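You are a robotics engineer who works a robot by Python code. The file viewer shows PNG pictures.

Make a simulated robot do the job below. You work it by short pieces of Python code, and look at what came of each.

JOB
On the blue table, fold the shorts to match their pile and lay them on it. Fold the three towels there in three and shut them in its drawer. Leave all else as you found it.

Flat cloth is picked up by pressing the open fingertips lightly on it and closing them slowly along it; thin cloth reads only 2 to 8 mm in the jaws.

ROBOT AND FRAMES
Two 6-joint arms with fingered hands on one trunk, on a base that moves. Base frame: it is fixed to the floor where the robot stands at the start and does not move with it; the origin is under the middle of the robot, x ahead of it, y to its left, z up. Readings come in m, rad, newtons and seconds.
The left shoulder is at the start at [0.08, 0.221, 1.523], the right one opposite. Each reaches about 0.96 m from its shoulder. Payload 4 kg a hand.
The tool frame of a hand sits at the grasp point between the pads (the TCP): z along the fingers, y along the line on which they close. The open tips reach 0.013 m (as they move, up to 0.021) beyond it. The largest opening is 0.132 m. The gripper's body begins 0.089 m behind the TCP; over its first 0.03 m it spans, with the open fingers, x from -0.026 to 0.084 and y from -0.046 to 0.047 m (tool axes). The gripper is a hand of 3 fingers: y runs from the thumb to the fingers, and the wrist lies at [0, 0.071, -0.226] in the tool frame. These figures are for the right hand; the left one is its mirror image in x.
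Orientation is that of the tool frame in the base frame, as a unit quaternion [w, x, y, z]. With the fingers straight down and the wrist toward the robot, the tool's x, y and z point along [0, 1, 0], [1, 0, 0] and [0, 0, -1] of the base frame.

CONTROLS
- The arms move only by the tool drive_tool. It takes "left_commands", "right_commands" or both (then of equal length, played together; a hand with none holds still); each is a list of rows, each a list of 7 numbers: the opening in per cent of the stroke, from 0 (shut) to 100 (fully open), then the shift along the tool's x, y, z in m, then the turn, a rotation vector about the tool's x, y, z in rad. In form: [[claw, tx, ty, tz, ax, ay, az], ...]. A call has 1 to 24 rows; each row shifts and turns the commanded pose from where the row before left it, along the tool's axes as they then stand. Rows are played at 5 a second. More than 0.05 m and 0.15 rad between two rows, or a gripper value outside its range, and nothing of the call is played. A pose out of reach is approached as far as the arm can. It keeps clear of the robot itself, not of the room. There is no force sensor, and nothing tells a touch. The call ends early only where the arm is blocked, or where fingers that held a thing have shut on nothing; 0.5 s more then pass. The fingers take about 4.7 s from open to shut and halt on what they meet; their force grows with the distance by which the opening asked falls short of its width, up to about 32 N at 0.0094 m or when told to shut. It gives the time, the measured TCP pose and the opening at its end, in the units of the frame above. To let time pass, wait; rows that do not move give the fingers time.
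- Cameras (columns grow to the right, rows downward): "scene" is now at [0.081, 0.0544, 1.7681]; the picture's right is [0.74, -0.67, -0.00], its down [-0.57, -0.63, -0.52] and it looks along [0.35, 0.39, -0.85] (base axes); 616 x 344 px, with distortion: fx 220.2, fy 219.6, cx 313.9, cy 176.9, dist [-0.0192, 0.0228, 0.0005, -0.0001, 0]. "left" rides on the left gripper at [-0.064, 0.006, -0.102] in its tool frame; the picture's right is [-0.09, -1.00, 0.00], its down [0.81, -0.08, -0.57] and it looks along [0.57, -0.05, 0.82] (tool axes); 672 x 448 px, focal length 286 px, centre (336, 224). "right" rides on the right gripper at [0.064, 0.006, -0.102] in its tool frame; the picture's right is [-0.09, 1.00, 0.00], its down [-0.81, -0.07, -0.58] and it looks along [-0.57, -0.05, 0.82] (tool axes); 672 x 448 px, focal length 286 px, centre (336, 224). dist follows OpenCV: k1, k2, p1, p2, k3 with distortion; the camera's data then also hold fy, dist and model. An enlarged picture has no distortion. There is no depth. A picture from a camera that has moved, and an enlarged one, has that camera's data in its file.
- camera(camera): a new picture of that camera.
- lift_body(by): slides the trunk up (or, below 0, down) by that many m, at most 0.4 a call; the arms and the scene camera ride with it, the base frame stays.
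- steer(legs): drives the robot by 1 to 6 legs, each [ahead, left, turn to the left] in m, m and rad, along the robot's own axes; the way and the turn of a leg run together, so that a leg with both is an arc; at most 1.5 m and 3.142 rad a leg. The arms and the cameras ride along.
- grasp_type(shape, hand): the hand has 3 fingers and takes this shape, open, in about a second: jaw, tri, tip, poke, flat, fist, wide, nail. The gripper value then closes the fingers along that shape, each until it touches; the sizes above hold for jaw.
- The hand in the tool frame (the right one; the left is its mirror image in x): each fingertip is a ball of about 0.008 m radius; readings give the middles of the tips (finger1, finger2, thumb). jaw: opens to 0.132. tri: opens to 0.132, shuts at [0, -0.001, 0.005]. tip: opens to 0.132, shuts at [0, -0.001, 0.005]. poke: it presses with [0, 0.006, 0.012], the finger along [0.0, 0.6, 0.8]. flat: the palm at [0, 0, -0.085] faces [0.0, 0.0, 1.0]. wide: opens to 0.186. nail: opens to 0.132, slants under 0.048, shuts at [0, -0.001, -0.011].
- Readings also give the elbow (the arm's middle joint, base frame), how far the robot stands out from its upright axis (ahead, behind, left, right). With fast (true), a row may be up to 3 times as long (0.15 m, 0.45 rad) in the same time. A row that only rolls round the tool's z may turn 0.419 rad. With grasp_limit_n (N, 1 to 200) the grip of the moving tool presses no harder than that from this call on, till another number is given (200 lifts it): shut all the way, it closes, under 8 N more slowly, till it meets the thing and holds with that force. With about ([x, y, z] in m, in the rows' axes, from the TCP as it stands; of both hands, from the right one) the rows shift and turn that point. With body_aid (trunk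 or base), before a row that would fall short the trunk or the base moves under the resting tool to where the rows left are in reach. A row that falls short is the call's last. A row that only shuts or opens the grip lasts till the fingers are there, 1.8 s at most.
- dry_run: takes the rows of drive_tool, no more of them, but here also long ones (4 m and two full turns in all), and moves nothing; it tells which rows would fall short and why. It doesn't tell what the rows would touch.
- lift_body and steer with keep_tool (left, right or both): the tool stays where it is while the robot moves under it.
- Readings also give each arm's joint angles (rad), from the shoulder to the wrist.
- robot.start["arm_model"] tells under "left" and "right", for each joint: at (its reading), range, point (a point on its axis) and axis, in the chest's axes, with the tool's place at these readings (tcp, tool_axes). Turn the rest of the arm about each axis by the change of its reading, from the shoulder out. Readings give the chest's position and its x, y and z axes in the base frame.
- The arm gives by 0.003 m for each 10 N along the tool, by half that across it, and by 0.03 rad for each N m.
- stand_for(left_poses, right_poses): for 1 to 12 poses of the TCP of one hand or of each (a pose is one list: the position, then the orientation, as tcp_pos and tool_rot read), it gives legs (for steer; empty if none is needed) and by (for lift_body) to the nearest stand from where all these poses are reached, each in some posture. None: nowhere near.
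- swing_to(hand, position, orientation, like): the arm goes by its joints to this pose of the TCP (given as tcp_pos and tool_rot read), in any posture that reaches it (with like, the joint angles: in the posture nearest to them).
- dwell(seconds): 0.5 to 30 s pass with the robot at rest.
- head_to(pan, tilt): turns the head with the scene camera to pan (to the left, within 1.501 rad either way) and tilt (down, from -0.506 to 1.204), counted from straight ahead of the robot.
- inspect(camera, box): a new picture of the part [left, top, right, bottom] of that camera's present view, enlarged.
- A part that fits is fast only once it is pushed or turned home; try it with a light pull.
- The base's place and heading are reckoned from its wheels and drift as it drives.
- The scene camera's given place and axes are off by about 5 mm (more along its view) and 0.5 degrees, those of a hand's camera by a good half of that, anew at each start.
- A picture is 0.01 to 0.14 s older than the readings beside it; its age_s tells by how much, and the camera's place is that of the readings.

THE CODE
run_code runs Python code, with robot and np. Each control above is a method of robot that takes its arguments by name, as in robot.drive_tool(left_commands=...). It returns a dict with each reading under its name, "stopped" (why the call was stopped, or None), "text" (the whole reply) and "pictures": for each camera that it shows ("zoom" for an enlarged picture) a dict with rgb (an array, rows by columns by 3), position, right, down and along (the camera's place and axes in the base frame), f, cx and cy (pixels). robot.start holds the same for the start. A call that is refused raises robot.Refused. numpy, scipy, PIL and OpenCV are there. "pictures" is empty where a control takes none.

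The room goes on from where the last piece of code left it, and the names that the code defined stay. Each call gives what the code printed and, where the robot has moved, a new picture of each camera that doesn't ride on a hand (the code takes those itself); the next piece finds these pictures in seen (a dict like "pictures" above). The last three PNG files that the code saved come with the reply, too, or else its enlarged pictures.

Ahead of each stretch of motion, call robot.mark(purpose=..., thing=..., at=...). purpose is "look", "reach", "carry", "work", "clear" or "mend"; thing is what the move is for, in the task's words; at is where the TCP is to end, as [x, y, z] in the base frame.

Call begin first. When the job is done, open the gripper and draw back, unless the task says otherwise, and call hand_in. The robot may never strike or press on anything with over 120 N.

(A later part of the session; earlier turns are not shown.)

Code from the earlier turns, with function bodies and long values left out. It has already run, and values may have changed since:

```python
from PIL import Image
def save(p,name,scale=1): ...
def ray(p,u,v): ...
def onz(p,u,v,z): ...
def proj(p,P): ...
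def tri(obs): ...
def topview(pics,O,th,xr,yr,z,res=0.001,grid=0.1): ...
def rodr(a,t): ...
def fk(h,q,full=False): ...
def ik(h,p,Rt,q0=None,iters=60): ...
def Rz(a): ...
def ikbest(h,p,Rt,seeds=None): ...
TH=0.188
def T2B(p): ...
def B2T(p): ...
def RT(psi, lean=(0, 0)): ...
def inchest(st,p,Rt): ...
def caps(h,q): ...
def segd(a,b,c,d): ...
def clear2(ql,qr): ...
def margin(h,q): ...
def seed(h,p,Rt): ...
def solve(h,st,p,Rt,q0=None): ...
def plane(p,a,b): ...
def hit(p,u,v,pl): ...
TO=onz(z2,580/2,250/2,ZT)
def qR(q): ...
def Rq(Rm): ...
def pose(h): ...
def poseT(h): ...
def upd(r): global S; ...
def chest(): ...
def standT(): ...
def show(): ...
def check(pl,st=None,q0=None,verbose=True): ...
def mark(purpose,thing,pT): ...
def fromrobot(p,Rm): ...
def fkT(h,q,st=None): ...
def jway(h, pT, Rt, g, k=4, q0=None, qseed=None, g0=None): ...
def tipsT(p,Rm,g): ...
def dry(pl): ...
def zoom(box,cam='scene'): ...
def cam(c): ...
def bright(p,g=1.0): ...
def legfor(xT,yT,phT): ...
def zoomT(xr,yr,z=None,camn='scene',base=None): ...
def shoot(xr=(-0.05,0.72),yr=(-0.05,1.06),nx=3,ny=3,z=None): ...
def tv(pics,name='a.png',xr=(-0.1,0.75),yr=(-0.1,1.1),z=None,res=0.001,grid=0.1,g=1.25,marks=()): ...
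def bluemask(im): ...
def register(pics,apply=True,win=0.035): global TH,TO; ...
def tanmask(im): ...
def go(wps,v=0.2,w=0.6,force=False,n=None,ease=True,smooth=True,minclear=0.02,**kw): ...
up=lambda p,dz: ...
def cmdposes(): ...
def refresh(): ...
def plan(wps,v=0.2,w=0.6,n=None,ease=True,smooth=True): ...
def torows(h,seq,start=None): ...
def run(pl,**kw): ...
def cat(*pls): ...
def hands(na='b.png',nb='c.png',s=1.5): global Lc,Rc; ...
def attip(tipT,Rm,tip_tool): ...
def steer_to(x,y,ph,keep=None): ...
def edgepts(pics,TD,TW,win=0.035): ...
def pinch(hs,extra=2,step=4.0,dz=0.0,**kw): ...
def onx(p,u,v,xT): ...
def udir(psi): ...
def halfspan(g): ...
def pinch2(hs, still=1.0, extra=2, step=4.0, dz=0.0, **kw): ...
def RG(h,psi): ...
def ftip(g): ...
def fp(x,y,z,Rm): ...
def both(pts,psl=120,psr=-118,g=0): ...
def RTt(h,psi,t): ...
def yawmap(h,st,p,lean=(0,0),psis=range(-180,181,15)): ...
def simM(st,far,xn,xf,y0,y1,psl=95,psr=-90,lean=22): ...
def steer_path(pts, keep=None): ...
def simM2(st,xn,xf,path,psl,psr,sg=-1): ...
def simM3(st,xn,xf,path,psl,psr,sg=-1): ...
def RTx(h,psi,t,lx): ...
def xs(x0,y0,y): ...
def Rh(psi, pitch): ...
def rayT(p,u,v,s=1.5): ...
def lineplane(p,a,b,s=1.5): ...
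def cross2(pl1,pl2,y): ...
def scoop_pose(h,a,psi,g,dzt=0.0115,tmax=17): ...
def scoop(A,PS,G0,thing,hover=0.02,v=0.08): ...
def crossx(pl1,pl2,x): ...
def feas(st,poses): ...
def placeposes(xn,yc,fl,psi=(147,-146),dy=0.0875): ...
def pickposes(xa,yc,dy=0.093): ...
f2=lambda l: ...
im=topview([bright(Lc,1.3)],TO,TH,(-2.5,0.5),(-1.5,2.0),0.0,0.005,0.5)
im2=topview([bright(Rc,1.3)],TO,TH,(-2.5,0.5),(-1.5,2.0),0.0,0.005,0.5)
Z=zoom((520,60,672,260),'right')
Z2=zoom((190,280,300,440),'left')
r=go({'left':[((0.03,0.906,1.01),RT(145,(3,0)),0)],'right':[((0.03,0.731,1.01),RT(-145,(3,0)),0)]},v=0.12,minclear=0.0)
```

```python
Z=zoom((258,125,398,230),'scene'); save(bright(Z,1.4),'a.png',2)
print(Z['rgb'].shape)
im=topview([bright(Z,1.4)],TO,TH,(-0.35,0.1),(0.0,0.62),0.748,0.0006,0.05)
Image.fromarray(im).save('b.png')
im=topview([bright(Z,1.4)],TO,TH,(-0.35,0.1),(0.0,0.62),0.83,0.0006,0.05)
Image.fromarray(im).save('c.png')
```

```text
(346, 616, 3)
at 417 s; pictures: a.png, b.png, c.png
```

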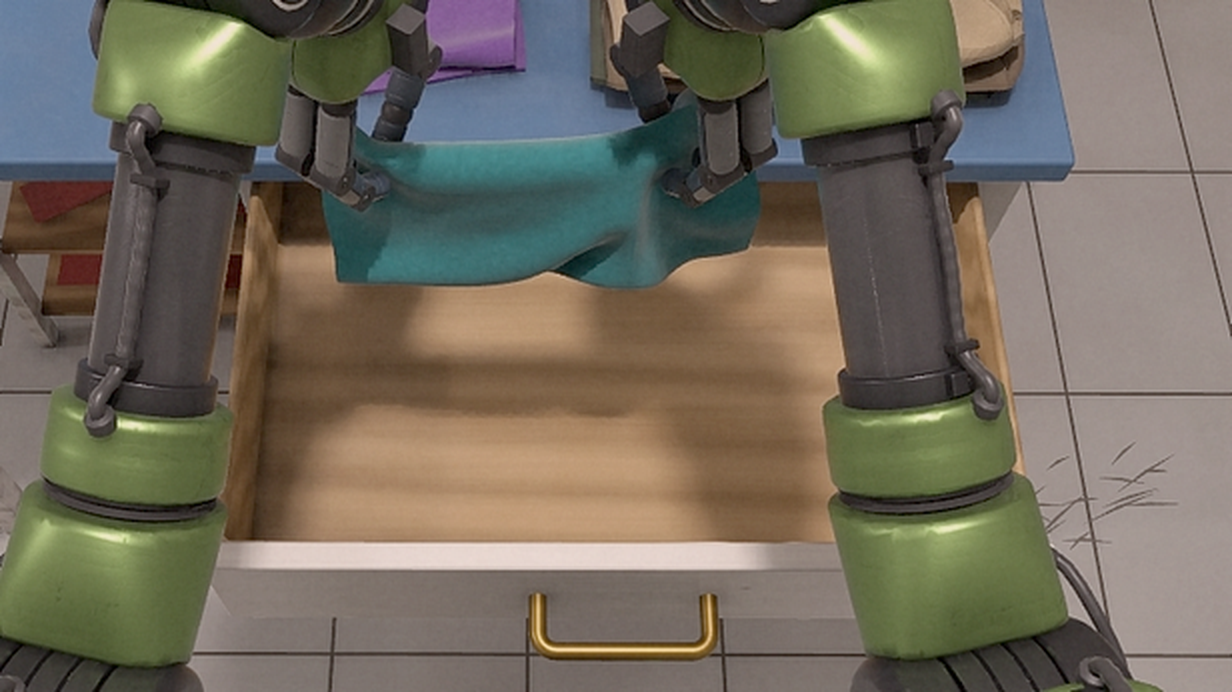

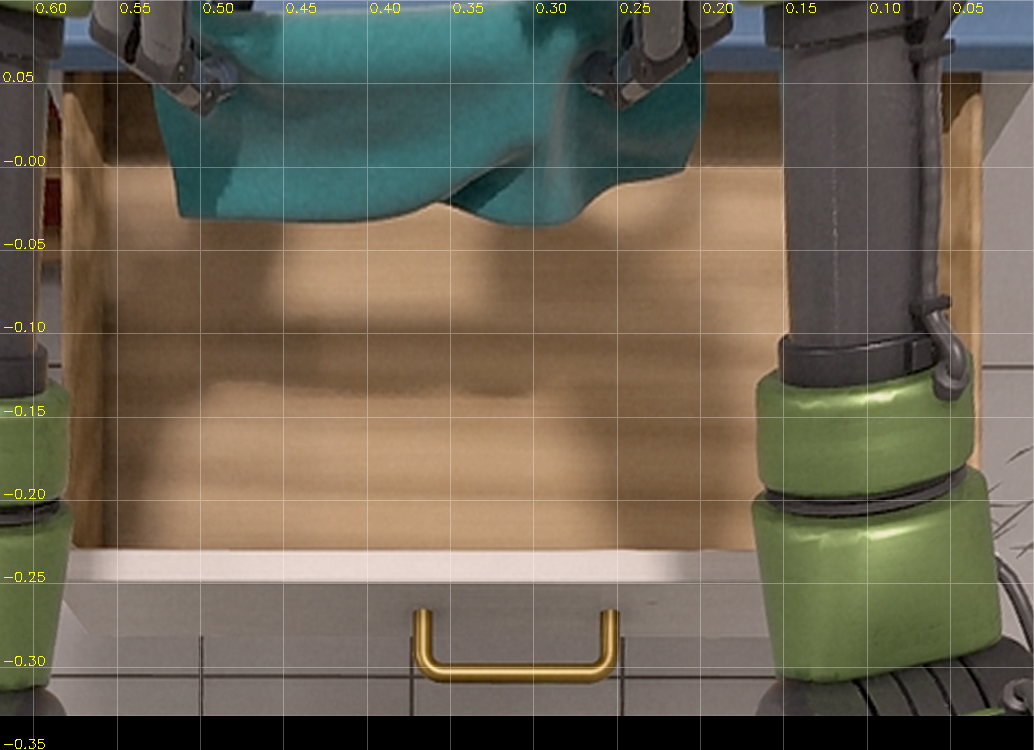

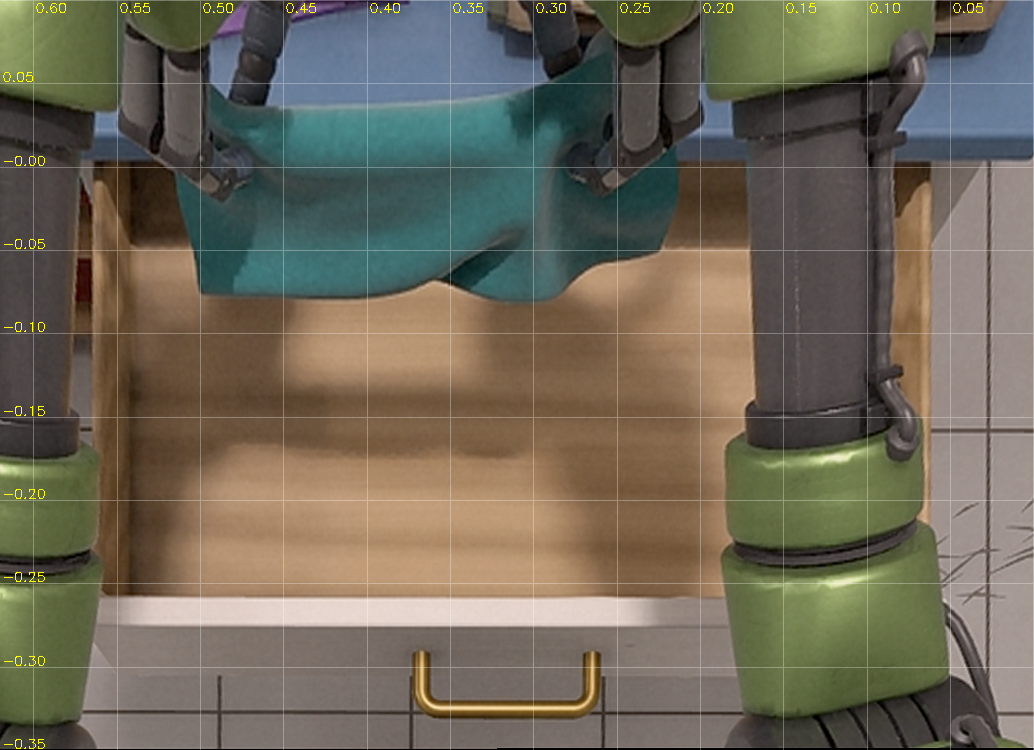

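```python
def laypath(xn,yc,fl,dy=0.086,psi=145,hang=0.105,xe=None,ze=0.027,lean=18):
    xe=xn+0.11 if xe is None else xe
    o={}
    for h,s in (('left',1),('right',-1)):
        y=yc+s*dy; ps=s*psi
        o[h]=[((xn+0.022,y,0.955),RT(ps,(3,0)),0),
              ((xn+0.018,y,fl+hang+0.012),RT(ps,(3,0)),0),
              ((xn+0.03,y,fl+hang-0.012),RT(ps,(5,0)),0),
              ((xn+0.065,y,fl+0.06),RT(ps,(11,0)),0),
              ((xe,y,fl+ze),RT(ps,(lean,0)),0)]
    return o
refresh()
W=laypath(-0.236,0.368,0.748,psi=144)
mark('carry','teal towel',W['right'][-1][0])
r=go(W,v=0.11,minclear=0.0)
show(); hands(); Z=zoom((258,125,398,230),'scene'); save(bright(Z,1.4),'a.png',2)
```

```text
rows 18 margins {'left': np.float64(0.12), 'right': np.float64(0.15)} clear 0.070 maxdq 0.14 bad [] qend {'left': array([-0.22,  0.27,  0.  ,  1.2 ,  0.36, -1.13,  2.69]), 'right': array([-0.18,  0.26,  0.  ,  1.21,  0.36, -1.15,  2.67])}
left err [ 0.0013 -0.0006 -0.0004] rot 0.009 w 0.0172
right err [-0.0011  0.0026  0.0001] rot 0.009 w 0.0162
left T [-0.1247  0.4534  0.7746] z [-0.3   0.   -0.95] psi 143 w 0.0172 q [-0.22, 0.246, 0.0, 1.23, 0.349, -1.131, 2.704]
right T [-0.1271  0.2846  0.7751] z [-0.31  0.   -0.95] psi -142 w 0.0162 q [-0.188, 0.239, 0.0, 1.241, 0.368, -1.157, 2.67]
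stand [-0.649  0.376  0.06   1.433] t 421.6
at 422 s; pictures: scene, b.png, c.png, a.png
```

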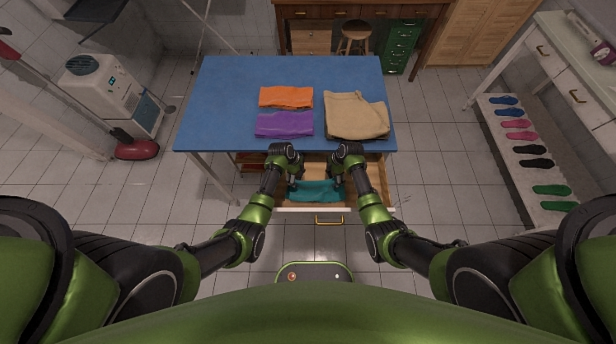

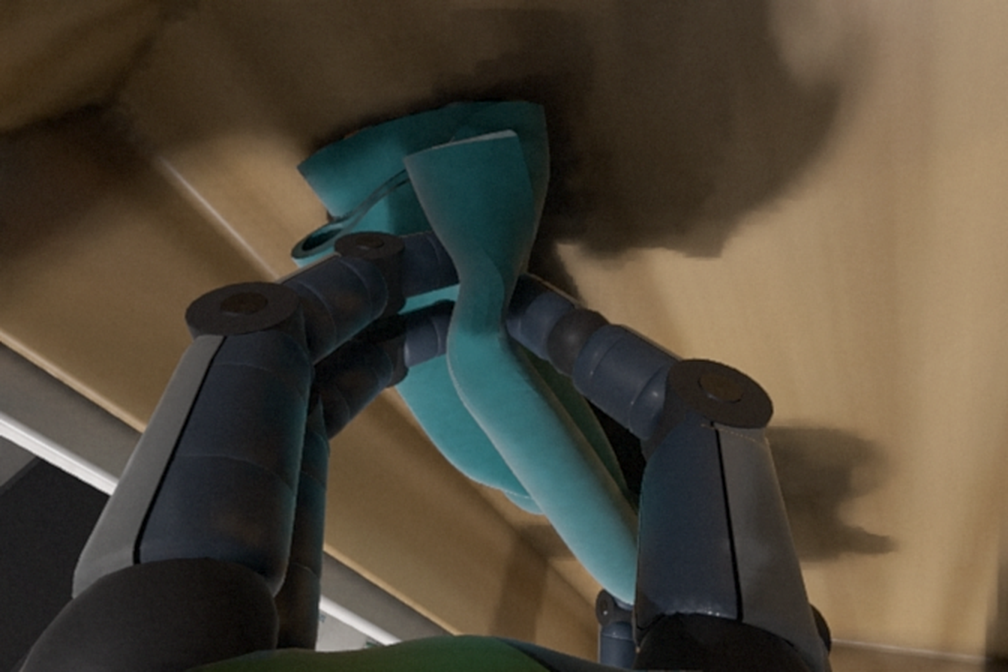

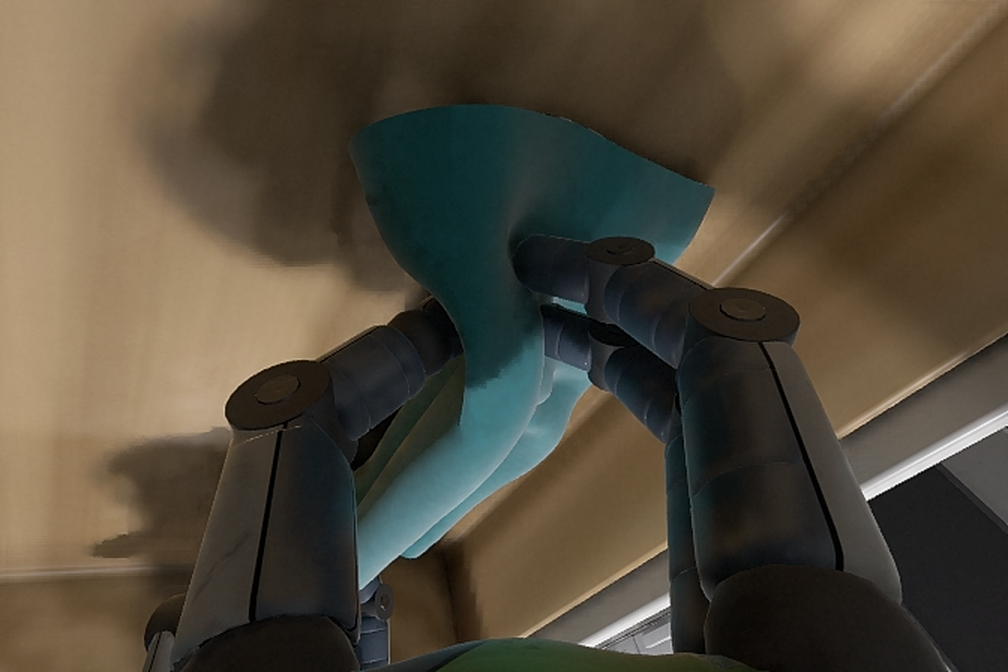

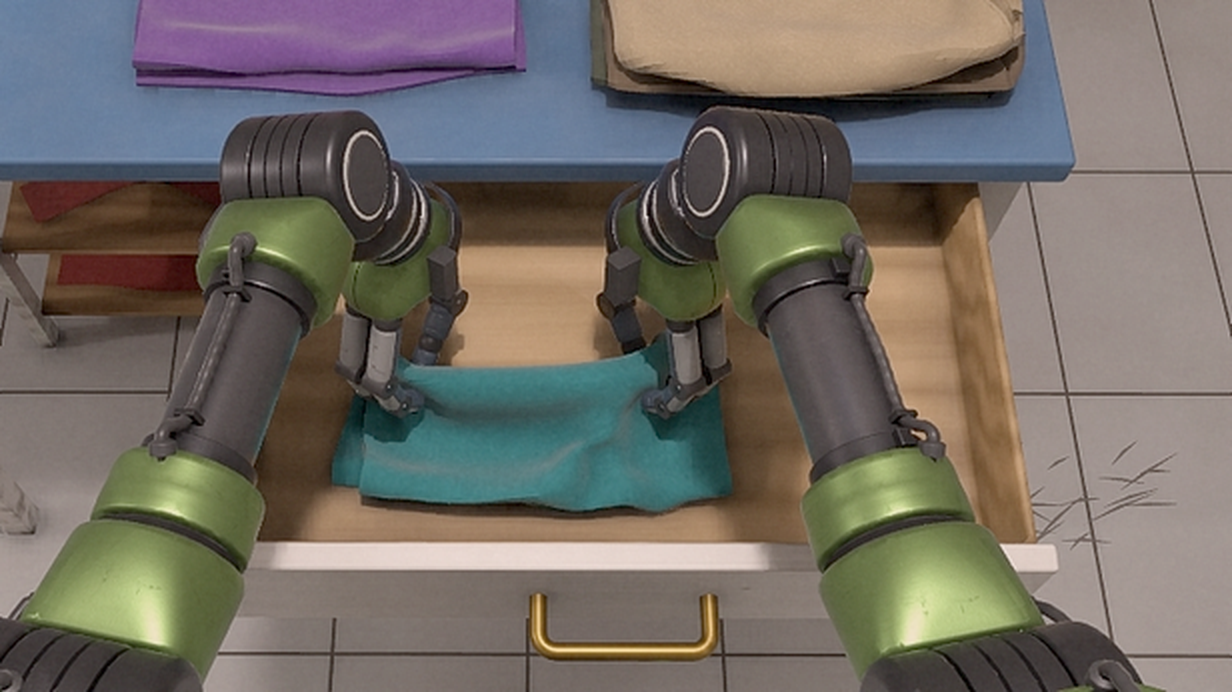

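```python
def relpath(x,yc,fl,dy=0.086,psi=144,ze=0.027,sw=0.027,ztop=0.90):
    o={}
    for h,s in (('left',1),('right',-1)):
        y=yc+s*dy; ps=s*psi
        o[h]=[((x+0.002,y,fl+ze),RT(ps,(17,0)),13),
              ((x+sw,y+s*0.004,fl+ze),RT(ps,(4,0)),26),
              ((x+sw+0.002,y+s*0.006,fl+ze+0.03),RT(ps,(1,0)),34),
              ((x+sw-0.005,y+s*0.01,ztop),RT(ps,(0,0)),48)]
    return o
W=relpath(-0.126,0.368,0.748)
mark('clear','teal towel',W['right'][-1][0])
r=go(W,v=0.12,minclear=0.0)
show(); hands(); Z=zoom((258,125,398,230),'scene'); save(bright(Z,1.4),'a.png',2)
```

```text
rows 15 margins {'left': np.float64(0.28), 'right': np.float64(0.31)} clear 0.070 maxdq 0.07 bad [] qend {'left': array([-0.22,  0.12,  0.  ,  1.74,  0.28, -1.22,  2.72]), 'right': array([-0.18,  0.11,  0.  ,  1.75,  0.3 , -1.23,  2.69])}
left err [-0.0013  0.0006  0.0002] rot 0.009 w 0.0622
right err [-0.0002 -0.0012  0.    ] rot 0.008 w 0.0622
left T [-0.1053  0.4646  0.9002] z [ 0.01 -0.   -1.  ] psi 144 w 0.0622 q [-0.22, 0.094, 0.0, 1.773, 0.276, -1.215, 2.726]
right T [-0.1042  0.2708  0.9   ] z [-0.    0.01 -1.  ] psi -144 w 0.0622 q [-0.178, 0.093, 0.0, 1.775, 0.309, -1.232, 2.683]
stand [-0.649  0.376  0.06   1.433] t 425.1
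at 425 s; pictures: scene, b.png, c.png, a.png
```

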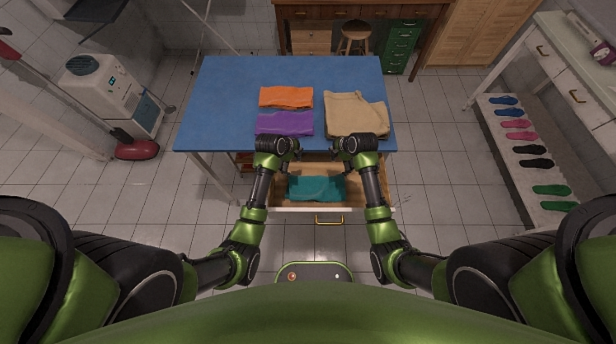

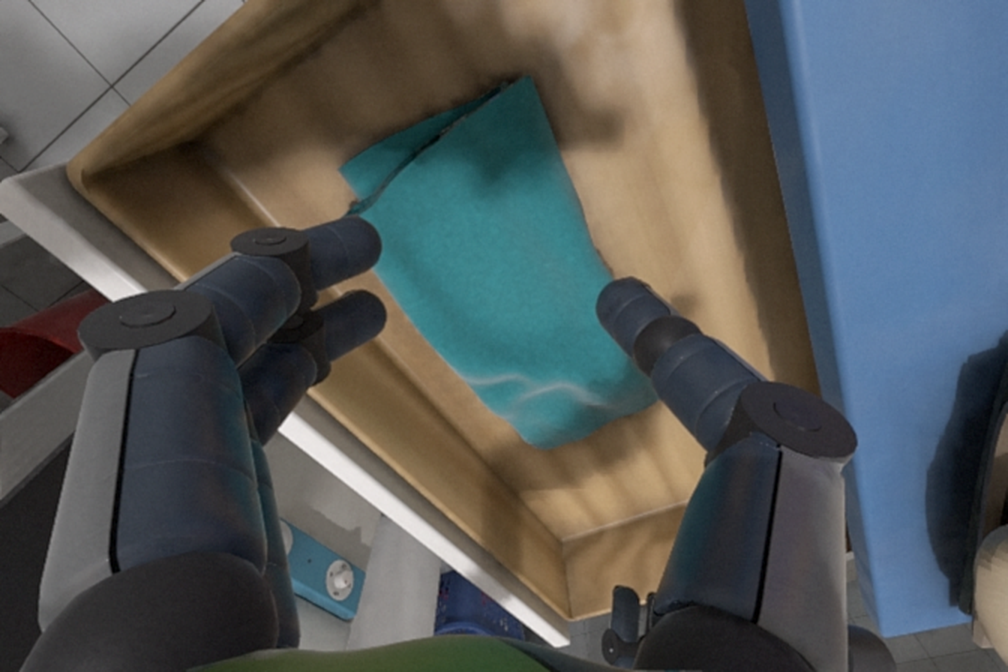

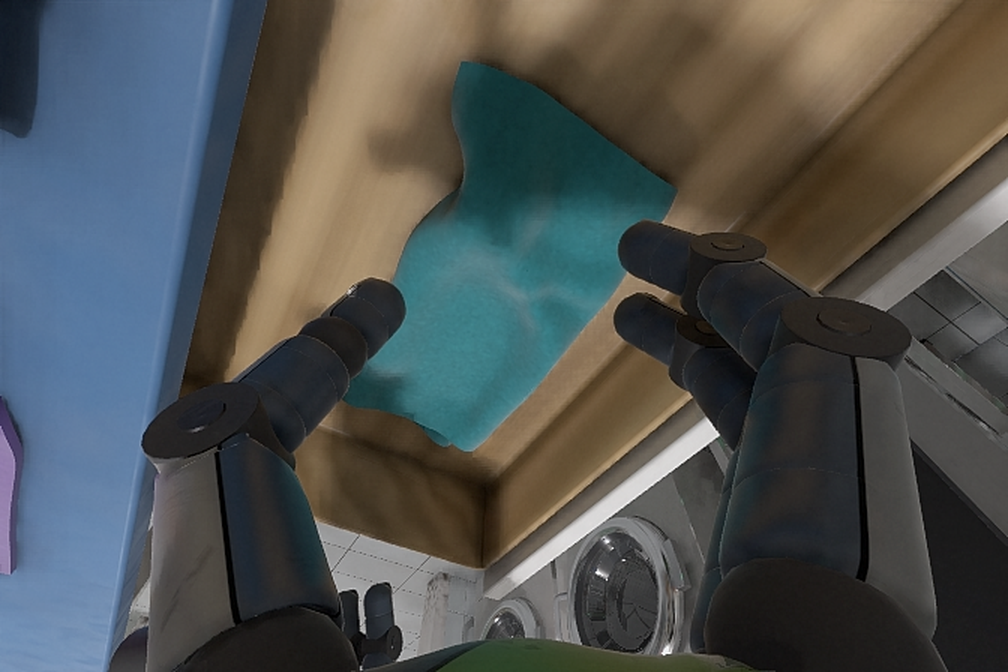

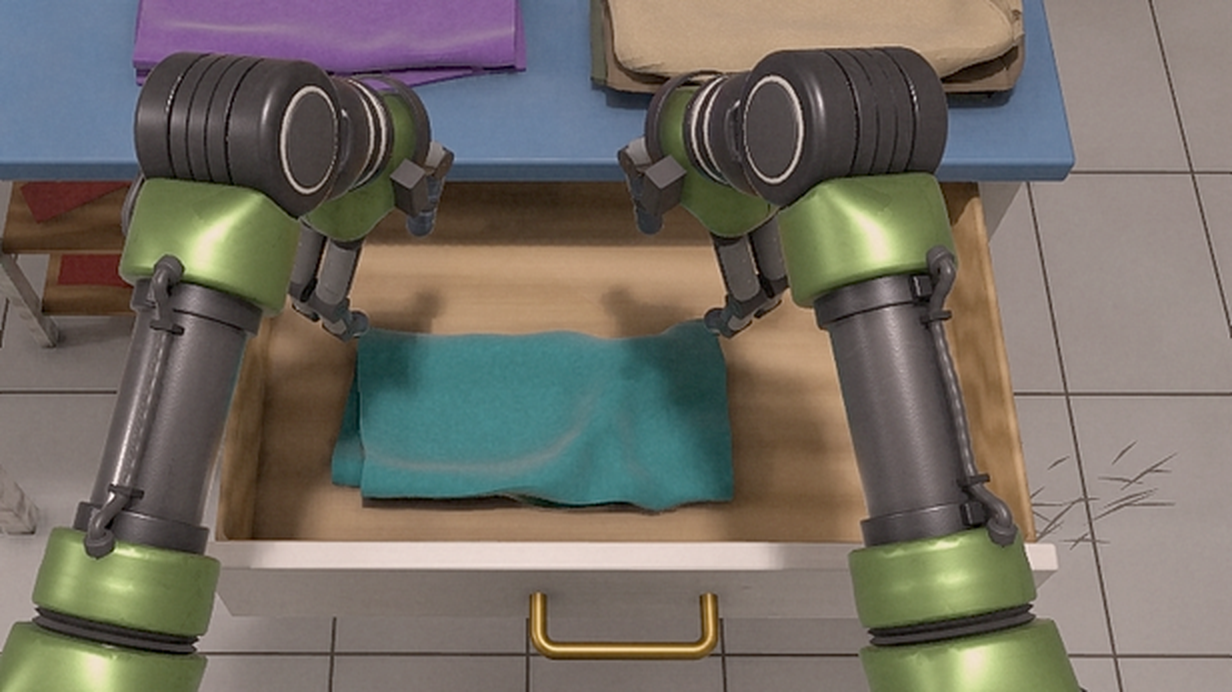

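```python
im=topview([bright(Z,1.4)],TO,TH,(-0.3,0.02),(0.15,0.6),0.765,0.0005,0.05); Image.fromarray(im).save('a.png')
# corners: far-left top (L 528,76 ; Z 358,332), far-right (R 463,61; Z 717,322), near-right (R 677,189; Z 733,498), near-left bottom (L 340,168; Z 333,484)
for a in [[(Lc,528/1.5,76/1.5),(Z,358/2,332/2)],[(Rc,463/1.5,61/1.5),(Z,717/2,322/2)],[(Rc,677/1.5,189/1.5),(Z,733/2,498/2)],[(Lc,340/1.5,168/1.5),(Z,333/2,484/2)]]:
    print(tri(a))
ZL=zoom((190,20,430,200),'left'); save(bright(ZL,1.6),'b.png',1.5)
ZR=zoom((240,20,480,200),'right'); save(bright(ZR,1.6),'c.png',1.5)
```

```text
(array([0.3969, 0.7486, 0.7391]), [np.float64(0.0007316298285985019), np.float64(0.0007316298285984469)])
(array([0.4427, 0.4917, 0.7378]), [np.float64(0.0016539318494746757), np.float64(0.0016539318494747809)])
(array([0.3058, 0.4672, 0.741 ]), [np.float64(0.0018351097874533138), np.float64(0.0018351097874533956)])
(array([0.2787, 0.7458, 0.7374]), [np.float64(0.0027729706779738477), np.float64(0.002772970677973817)])
at 425 s; pictures: a.png, b.png, c.png
```

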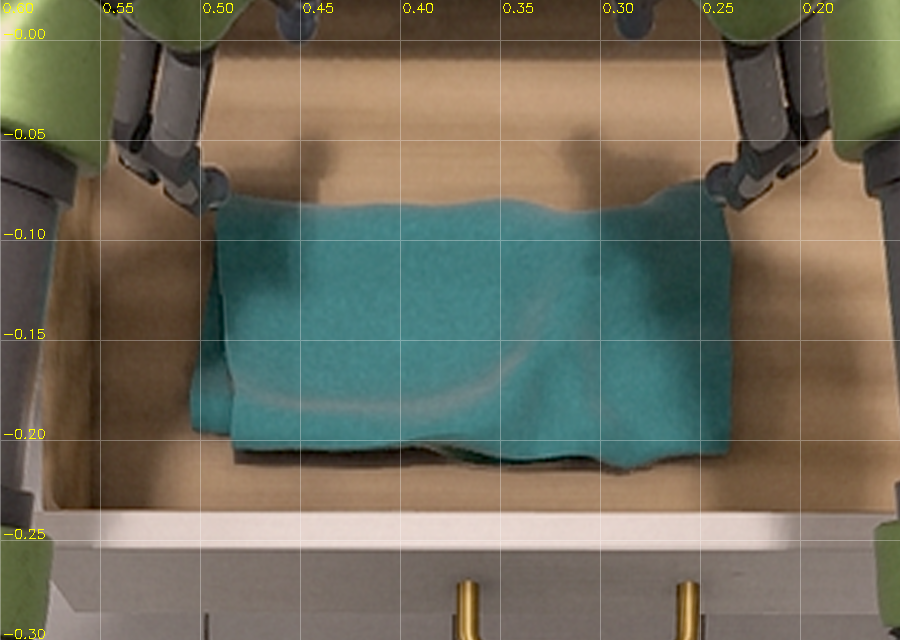

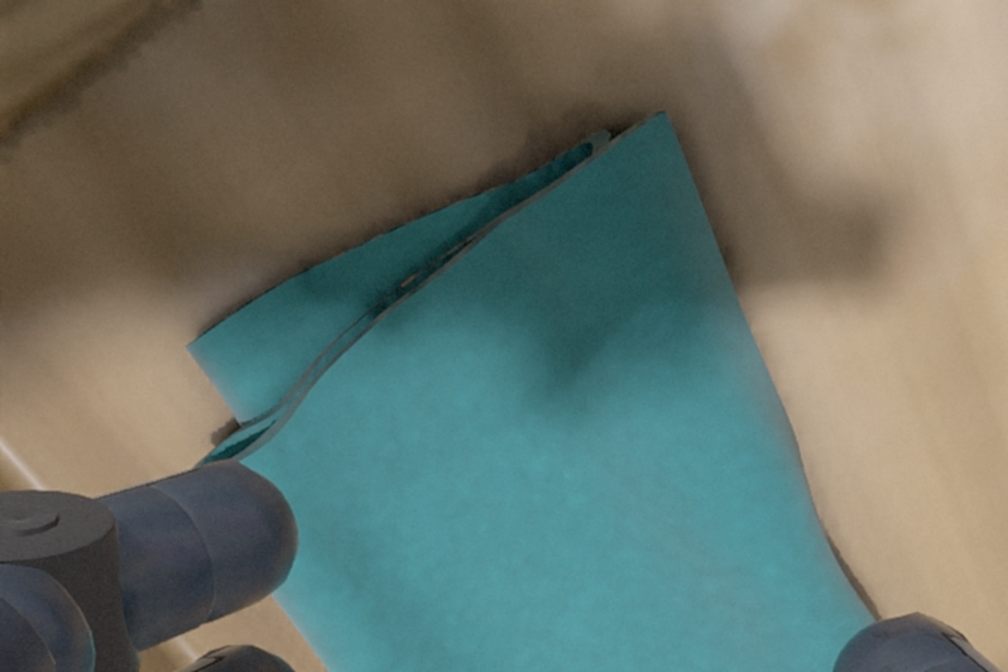

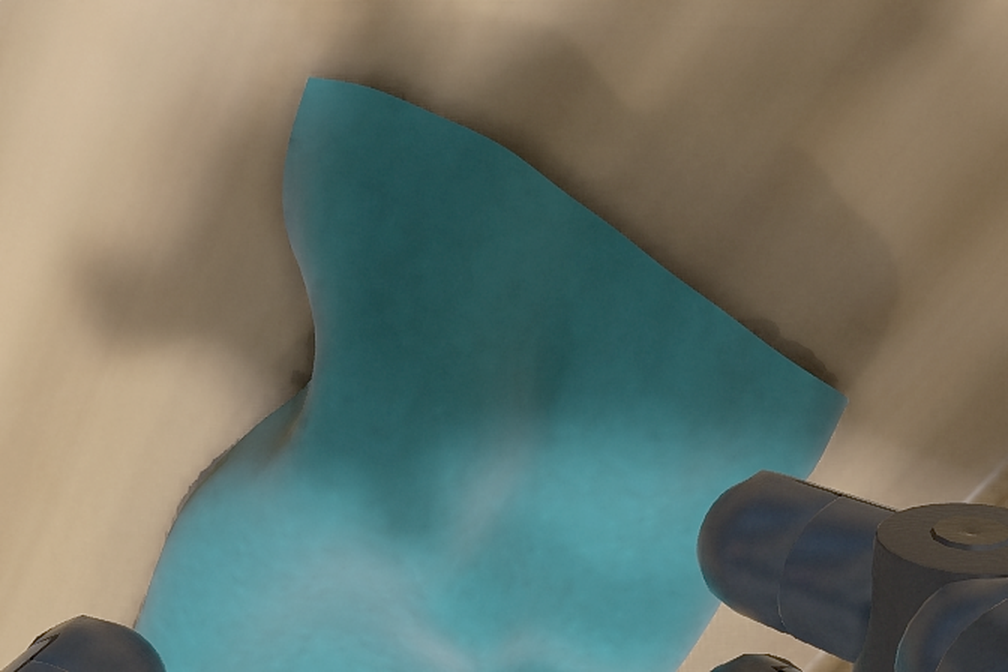

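```python
ZL=zoom((350,110,470,230),'left'); save(bright(ZL,1.6),'b.png',1.5)
ZR=zoom((230,100,350,220),'right'); save(bright(ZR,1.6),'c.png',1.5)
Z=zoom((280,165,355,207),'scene'); save(bright(Z,1.5),'a.png',2)
for u,v in [(528,76),(560,160),(600,262)]: print(B2T(onz(Lc,u/1.5,v/1.5,0.742)))
for u,v in [(463,61),(452,110),(462,185),(412,232),(395,280)]: print(B2T(onz(Rc,u/1.5,v/1.5,0.742)))
print(B2T(Lc['position']),B2T(Rc['position']))
```

```text
[-0.0684  0.4969  0.742 ]
[-0.0725  0.4511  0.742 ]
[-0.0781  0.3799  0.742 ]
[-0.0575  0.2364  0.742 ]
[-0.0628  0.2592  0.742 ]
[-0.0859  0.2918  0.742 ]
[-0.0723  0.334   0.742 ]
[-0.0763  0.3715  0.742 ]
[-0.0721  0.5198  1.0026] [-0.0699  0.2145  1.0021]
at 425 s; pictures: b.png, c.png, a.png
```

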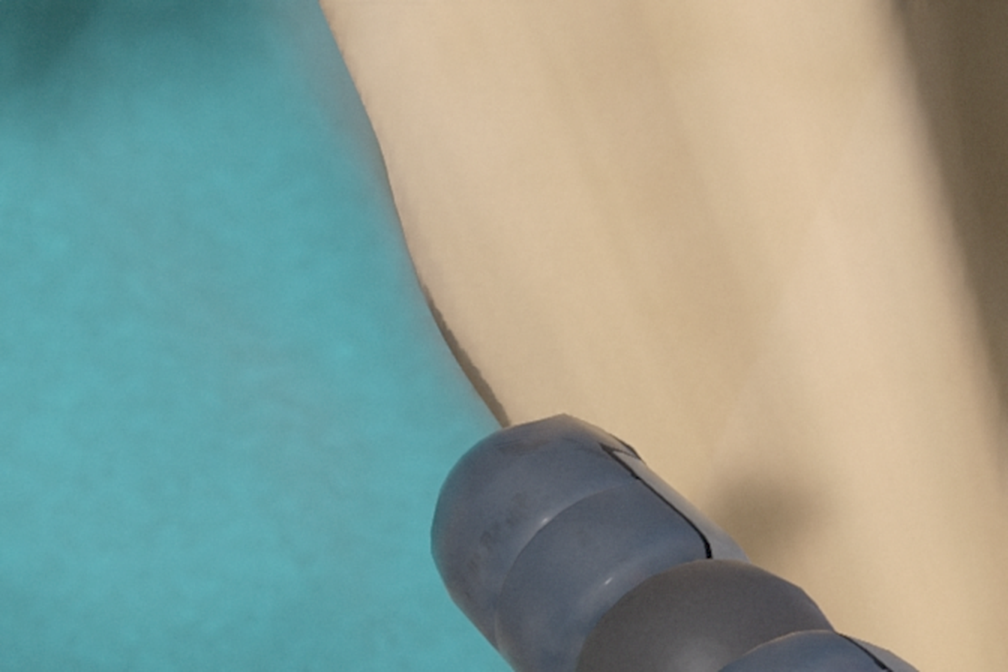

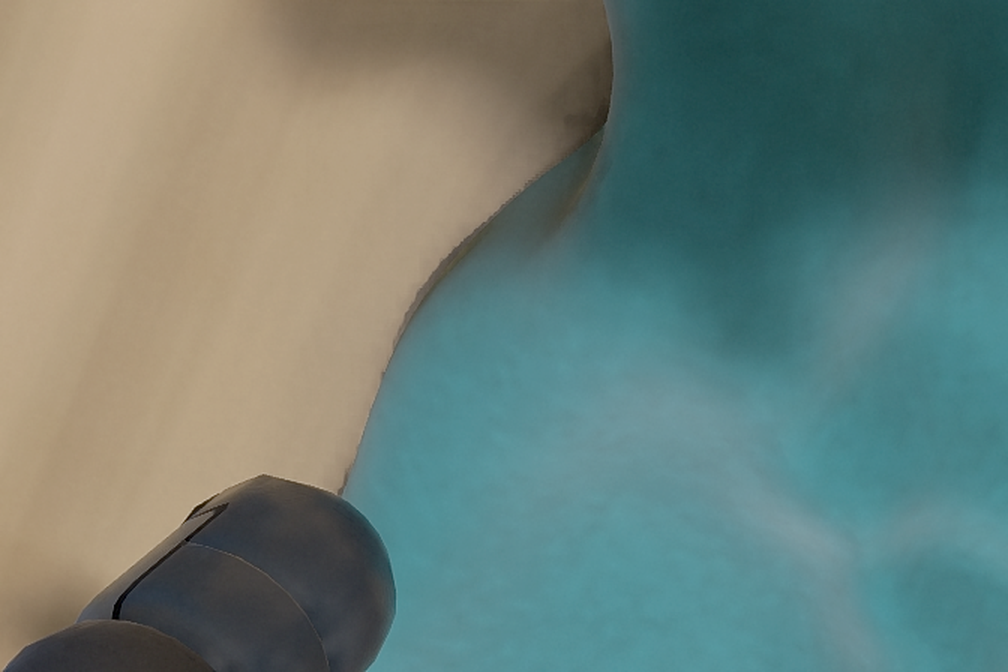

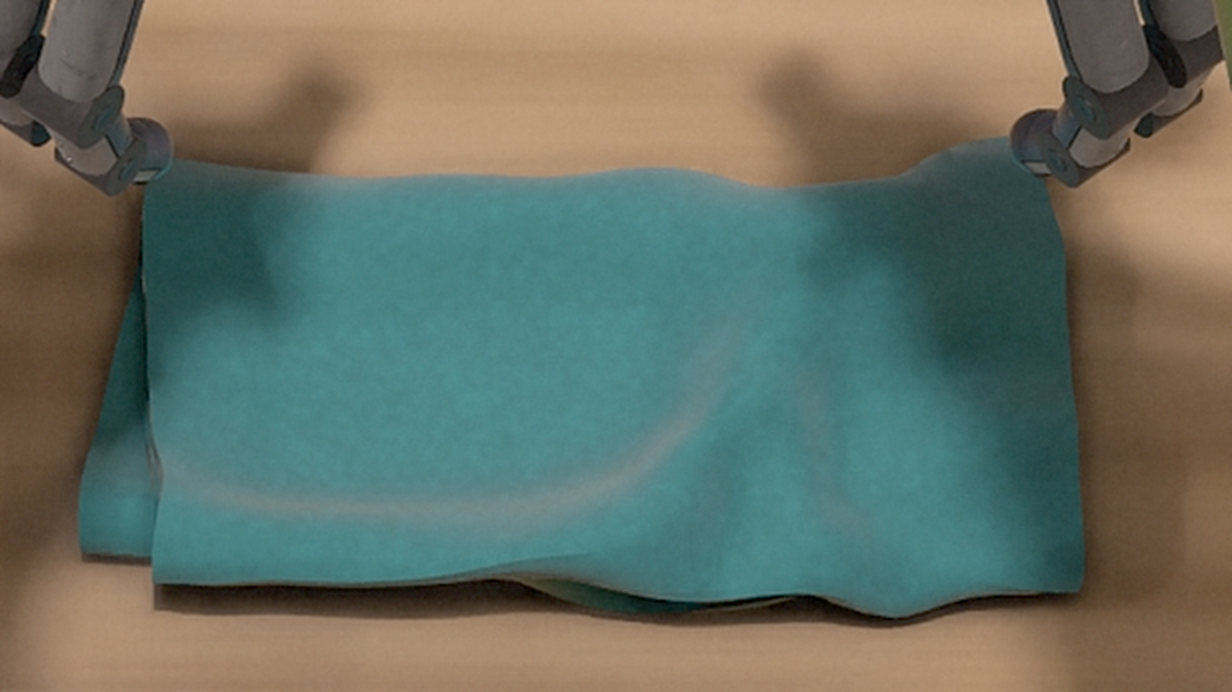

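```python
PP=shoot((0.0,0.45),(0.3,0.75),1,1,z=0.875)
tv(PP,'a.png',(0.0,0.45),(0.3,0.75),z=0.875,res=0.0005,grid=0.05)
y0=standT()[1]
mark('reach','purple towel',(0.19,0.42,0.89))
r=go({'left':[((-0.07,y0+0.096,0.955),RT(146),54),((0.03,y0+0.096,0.975),RT(147),56)],'right':[((-0.07,y0-0.096,0.955),RT(-146),54),((0.03,y0-0.096,0.975),RT(-147),56)]},v=0.18,minclear=0.0)
hands()
```

```text
rows 7 margins {'left': np.float64(0.24), 'right': np.float64(0.23)} clear 0.092 maxdq 0.11 bad [] qend {'left': array([-0.16,  0.5 ,  0.  ,  1.41,  0.28, -1.27,  2.73]), 'right': array([-0.16,  0.5 ,  0.  ,  1.41,  0.27, -1.27,  2.73])}
left err [0.0006 0.0007 0.0008] rot 0.008 w 0.073
right err [ 0.0003 -0.0005  0.0002] rot 0.010 w 0.073
at 427 s; pictures: scene, a.png, b.png, c.png
```

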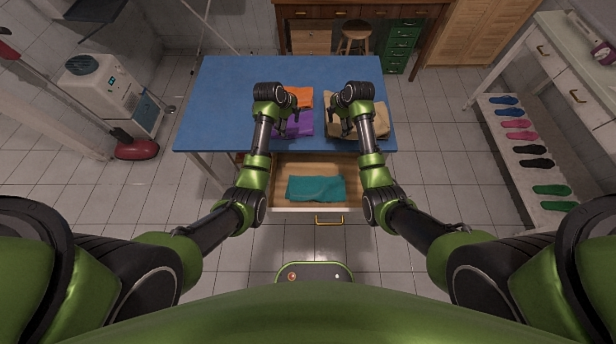

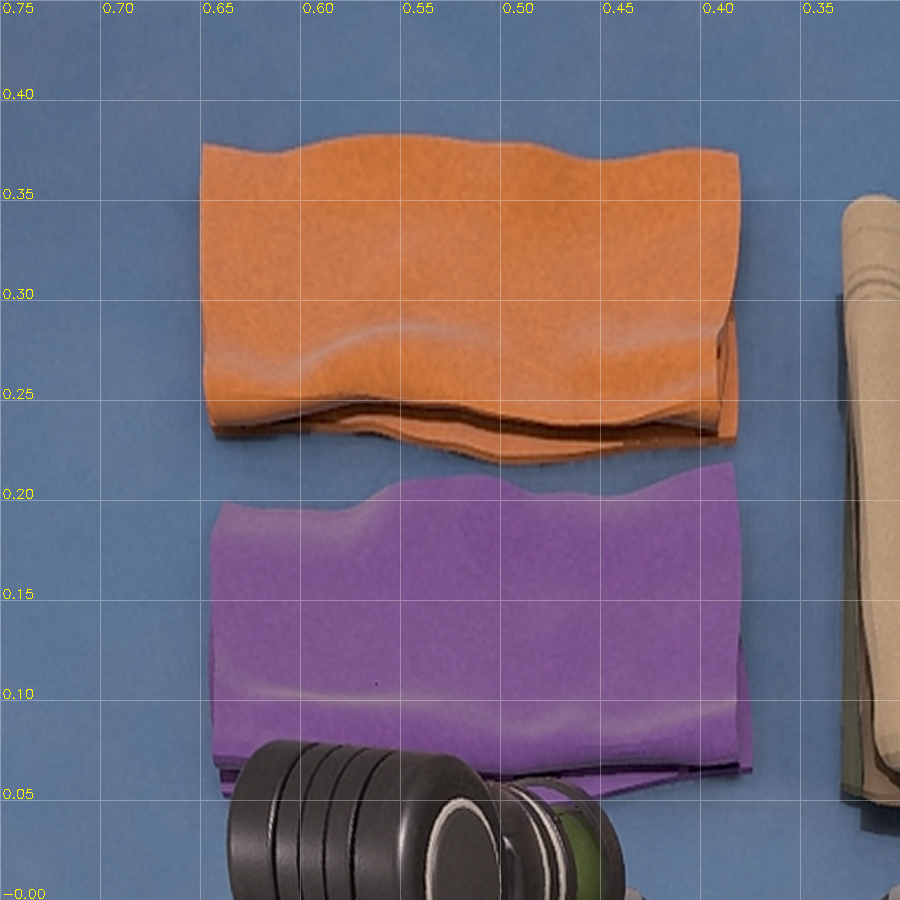

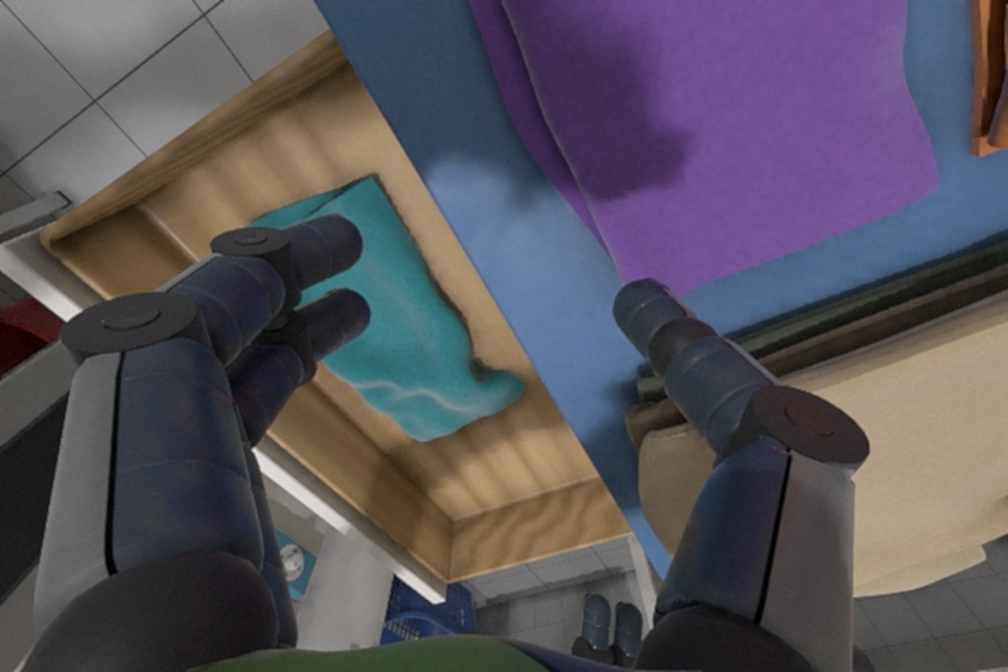

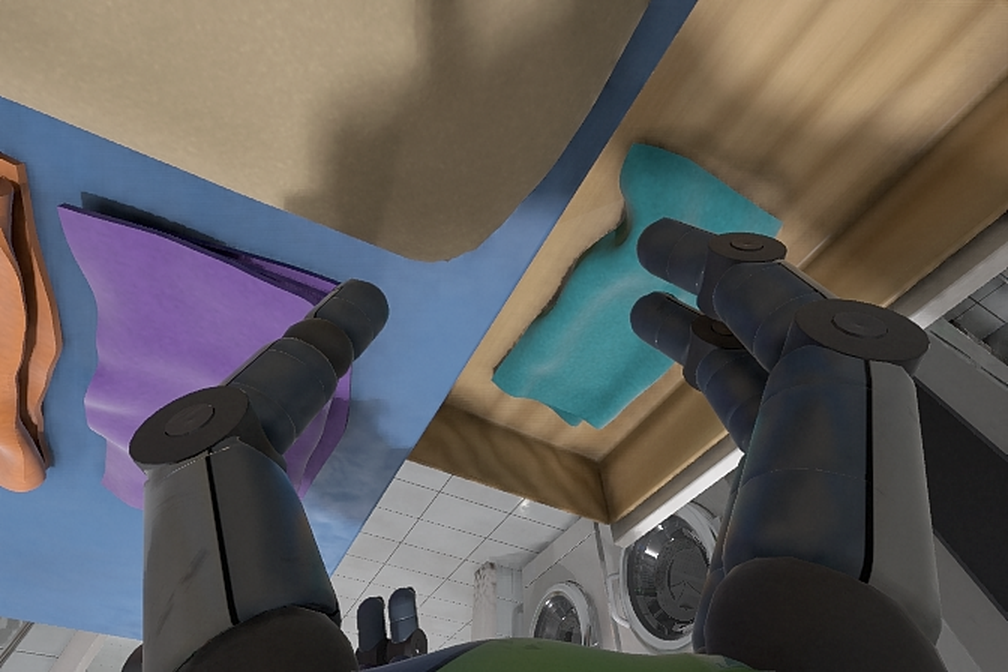

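```python
ZL=zoom((190,105,400,305),'left'); save(bright(ZL,1.7),'b.png',2)
ZR=zoom((300,85,480,275),'right'); save(bright(ZR,1.7),'c.png',2)
ZL2=zoom((270,185,382,275),'left'); save(bright(ZL2,1.9),'a.png',2)
```

```text
at 427 s; pictures: b.png, c.png, a.png
```

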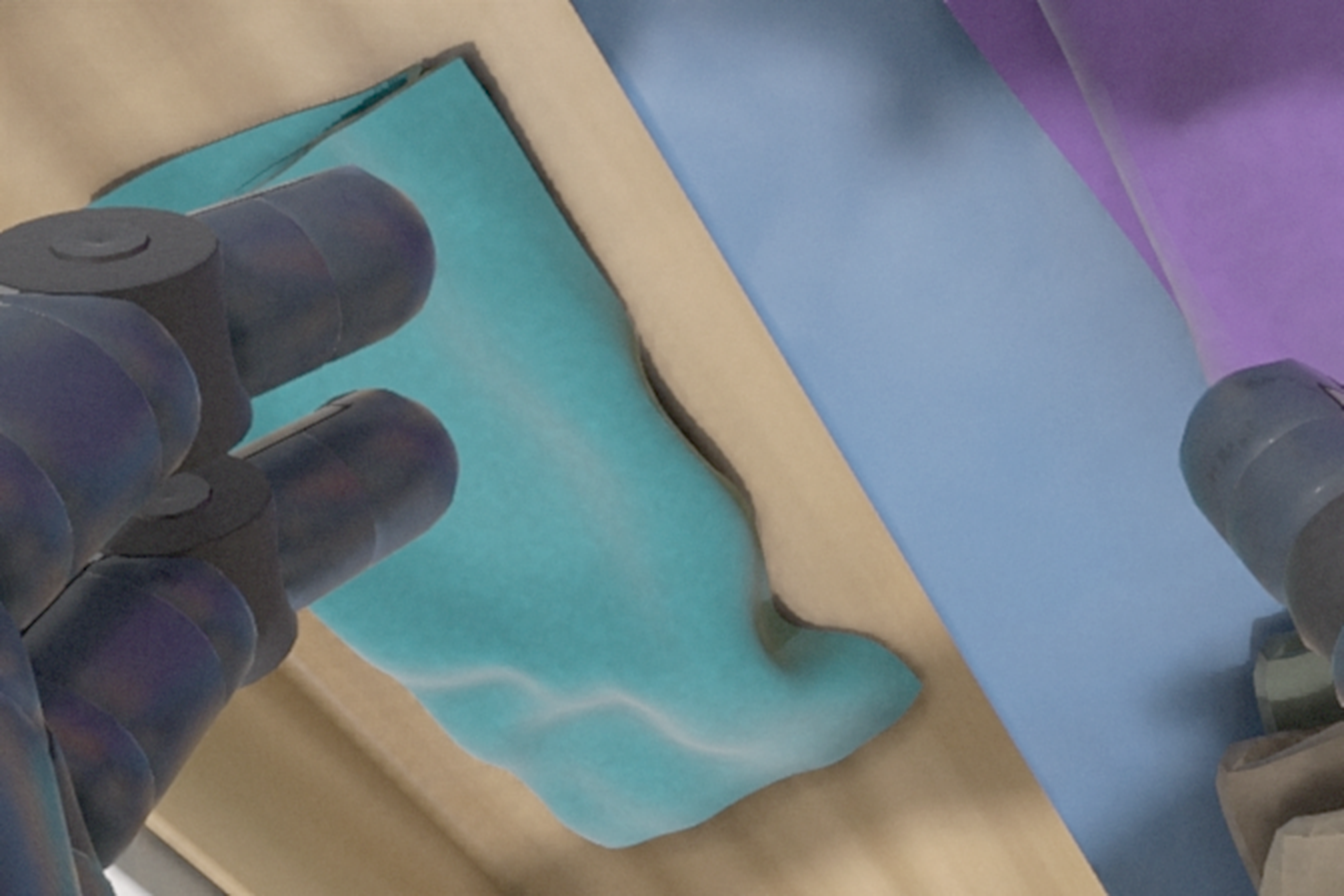

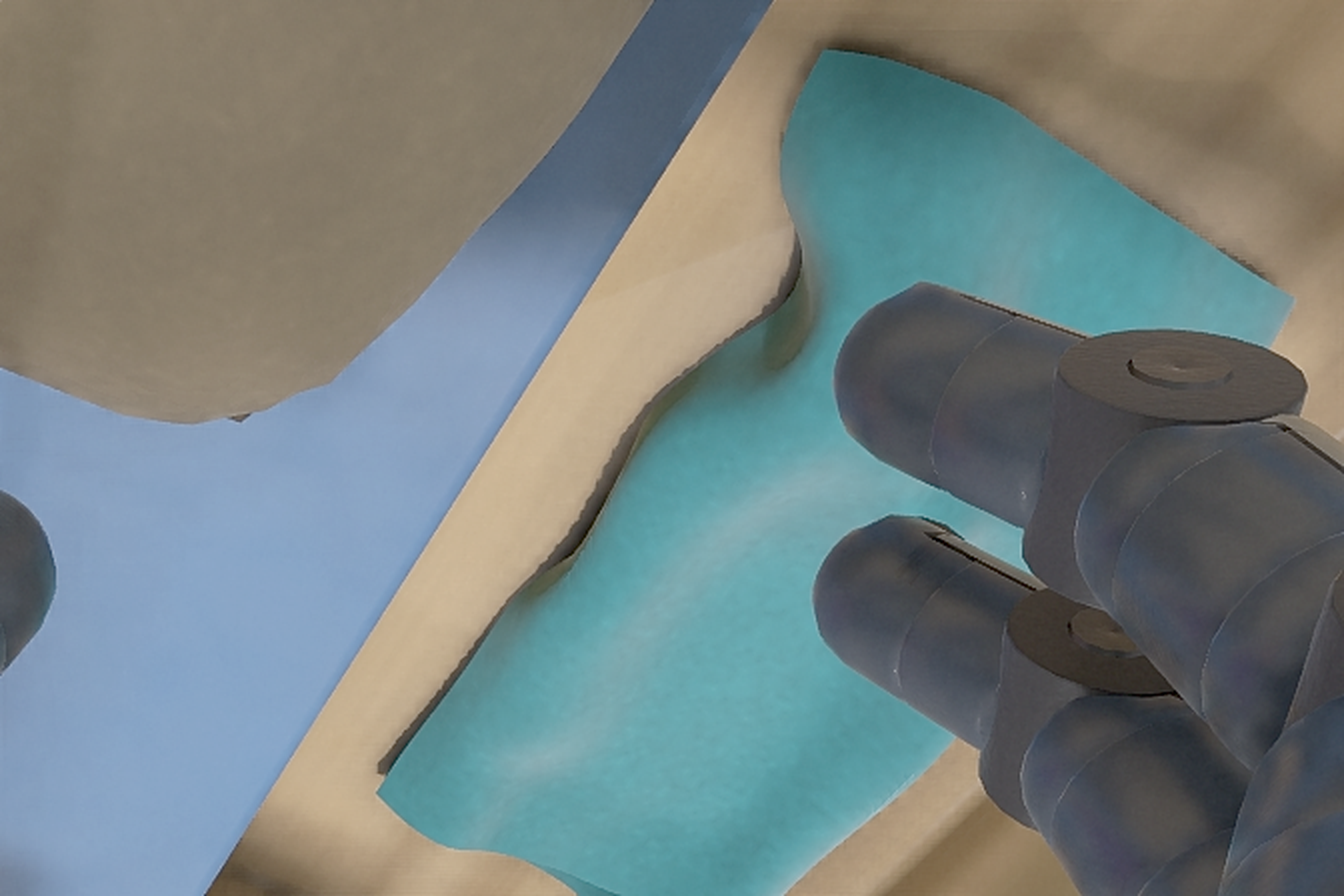

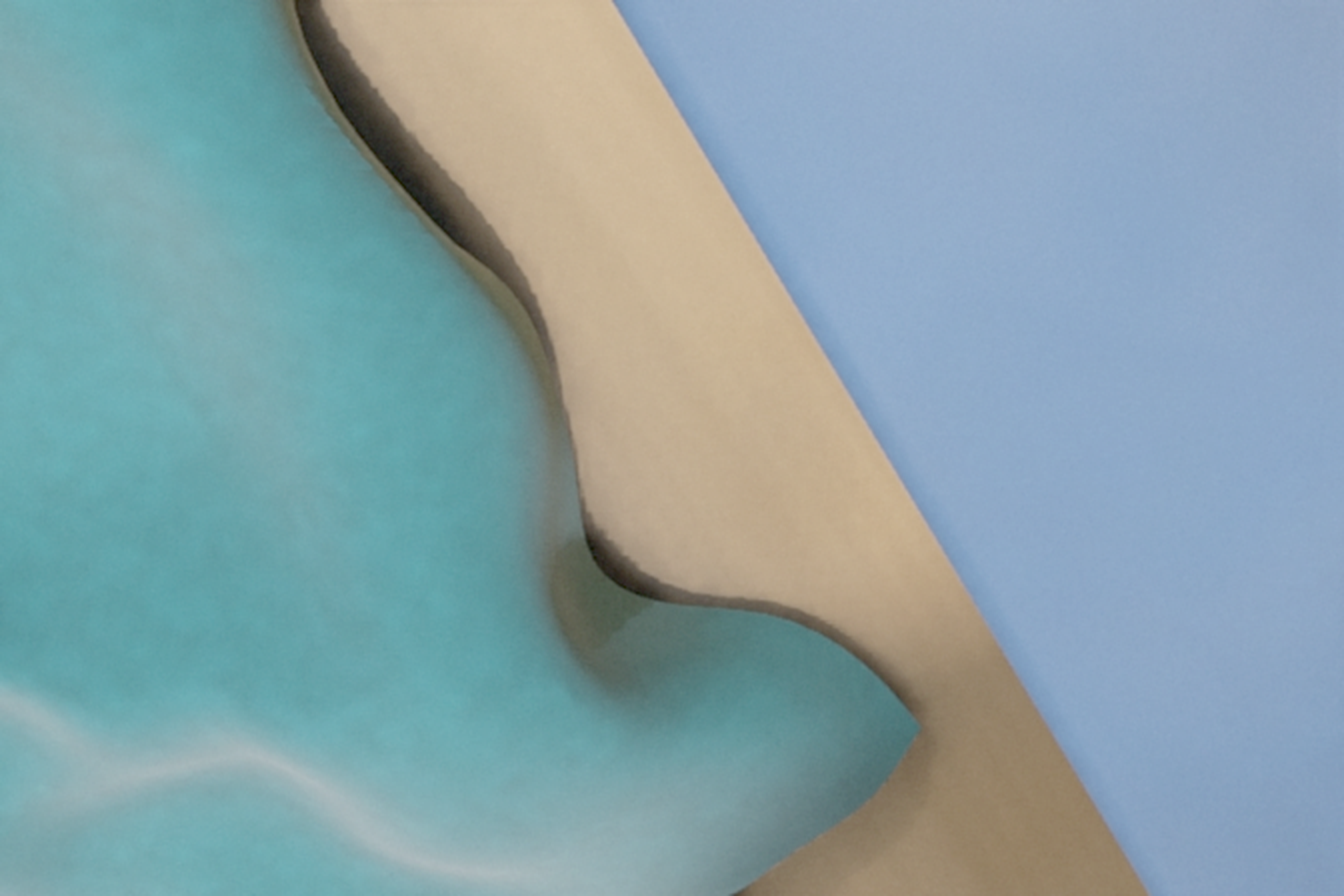

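```python
steer_path([(-0.505,0.513,0)])
PP=shoot((-0.02,0.7),(-0.05,1.06),2,3); register(PP); show()
hands()
im=topview([bright(Lc,1.3)],TO,TH,(0.03,0.3),(0.35,0.7),0.873,0.0005,0.05)
im2=topview([bright(Rc,1.3)],TO,TH,(0.03,0.3),(0.35,0.7),0.873,0.0005,0.05)
Image.fromarray(np.hstack([im,im2])).save('a.png')
```

```text
stand [-0.501  0.512 -0.341  1.433] stopped None
register [ 0.0012  0.0017 -0.0026] {'L': (62, -0.0004), 'R': (44, 0.0006), 'F': (68, 0.0)} mad 0.0004
left T [0.1725 0.6081 0.9763] z [ 0.01  0.   -1.  ] psi 147 w 0.073 q [-0.159, 0.48, 0.0, 1.452, 0.271, -1.281, 2.735]
right T [0.1724 0.4146 0.9747] z [-0.    0.01 -1.  ] psi -147 w 0.073 q [-0.157, 0.487, 0.0, 1.44, 0.286, -1.285, 2.728]
stand [-0.504  0.509 -0.191  1.433] t 429.6
at 430 s; pictures: scene, b.png, c.png, a.png
```

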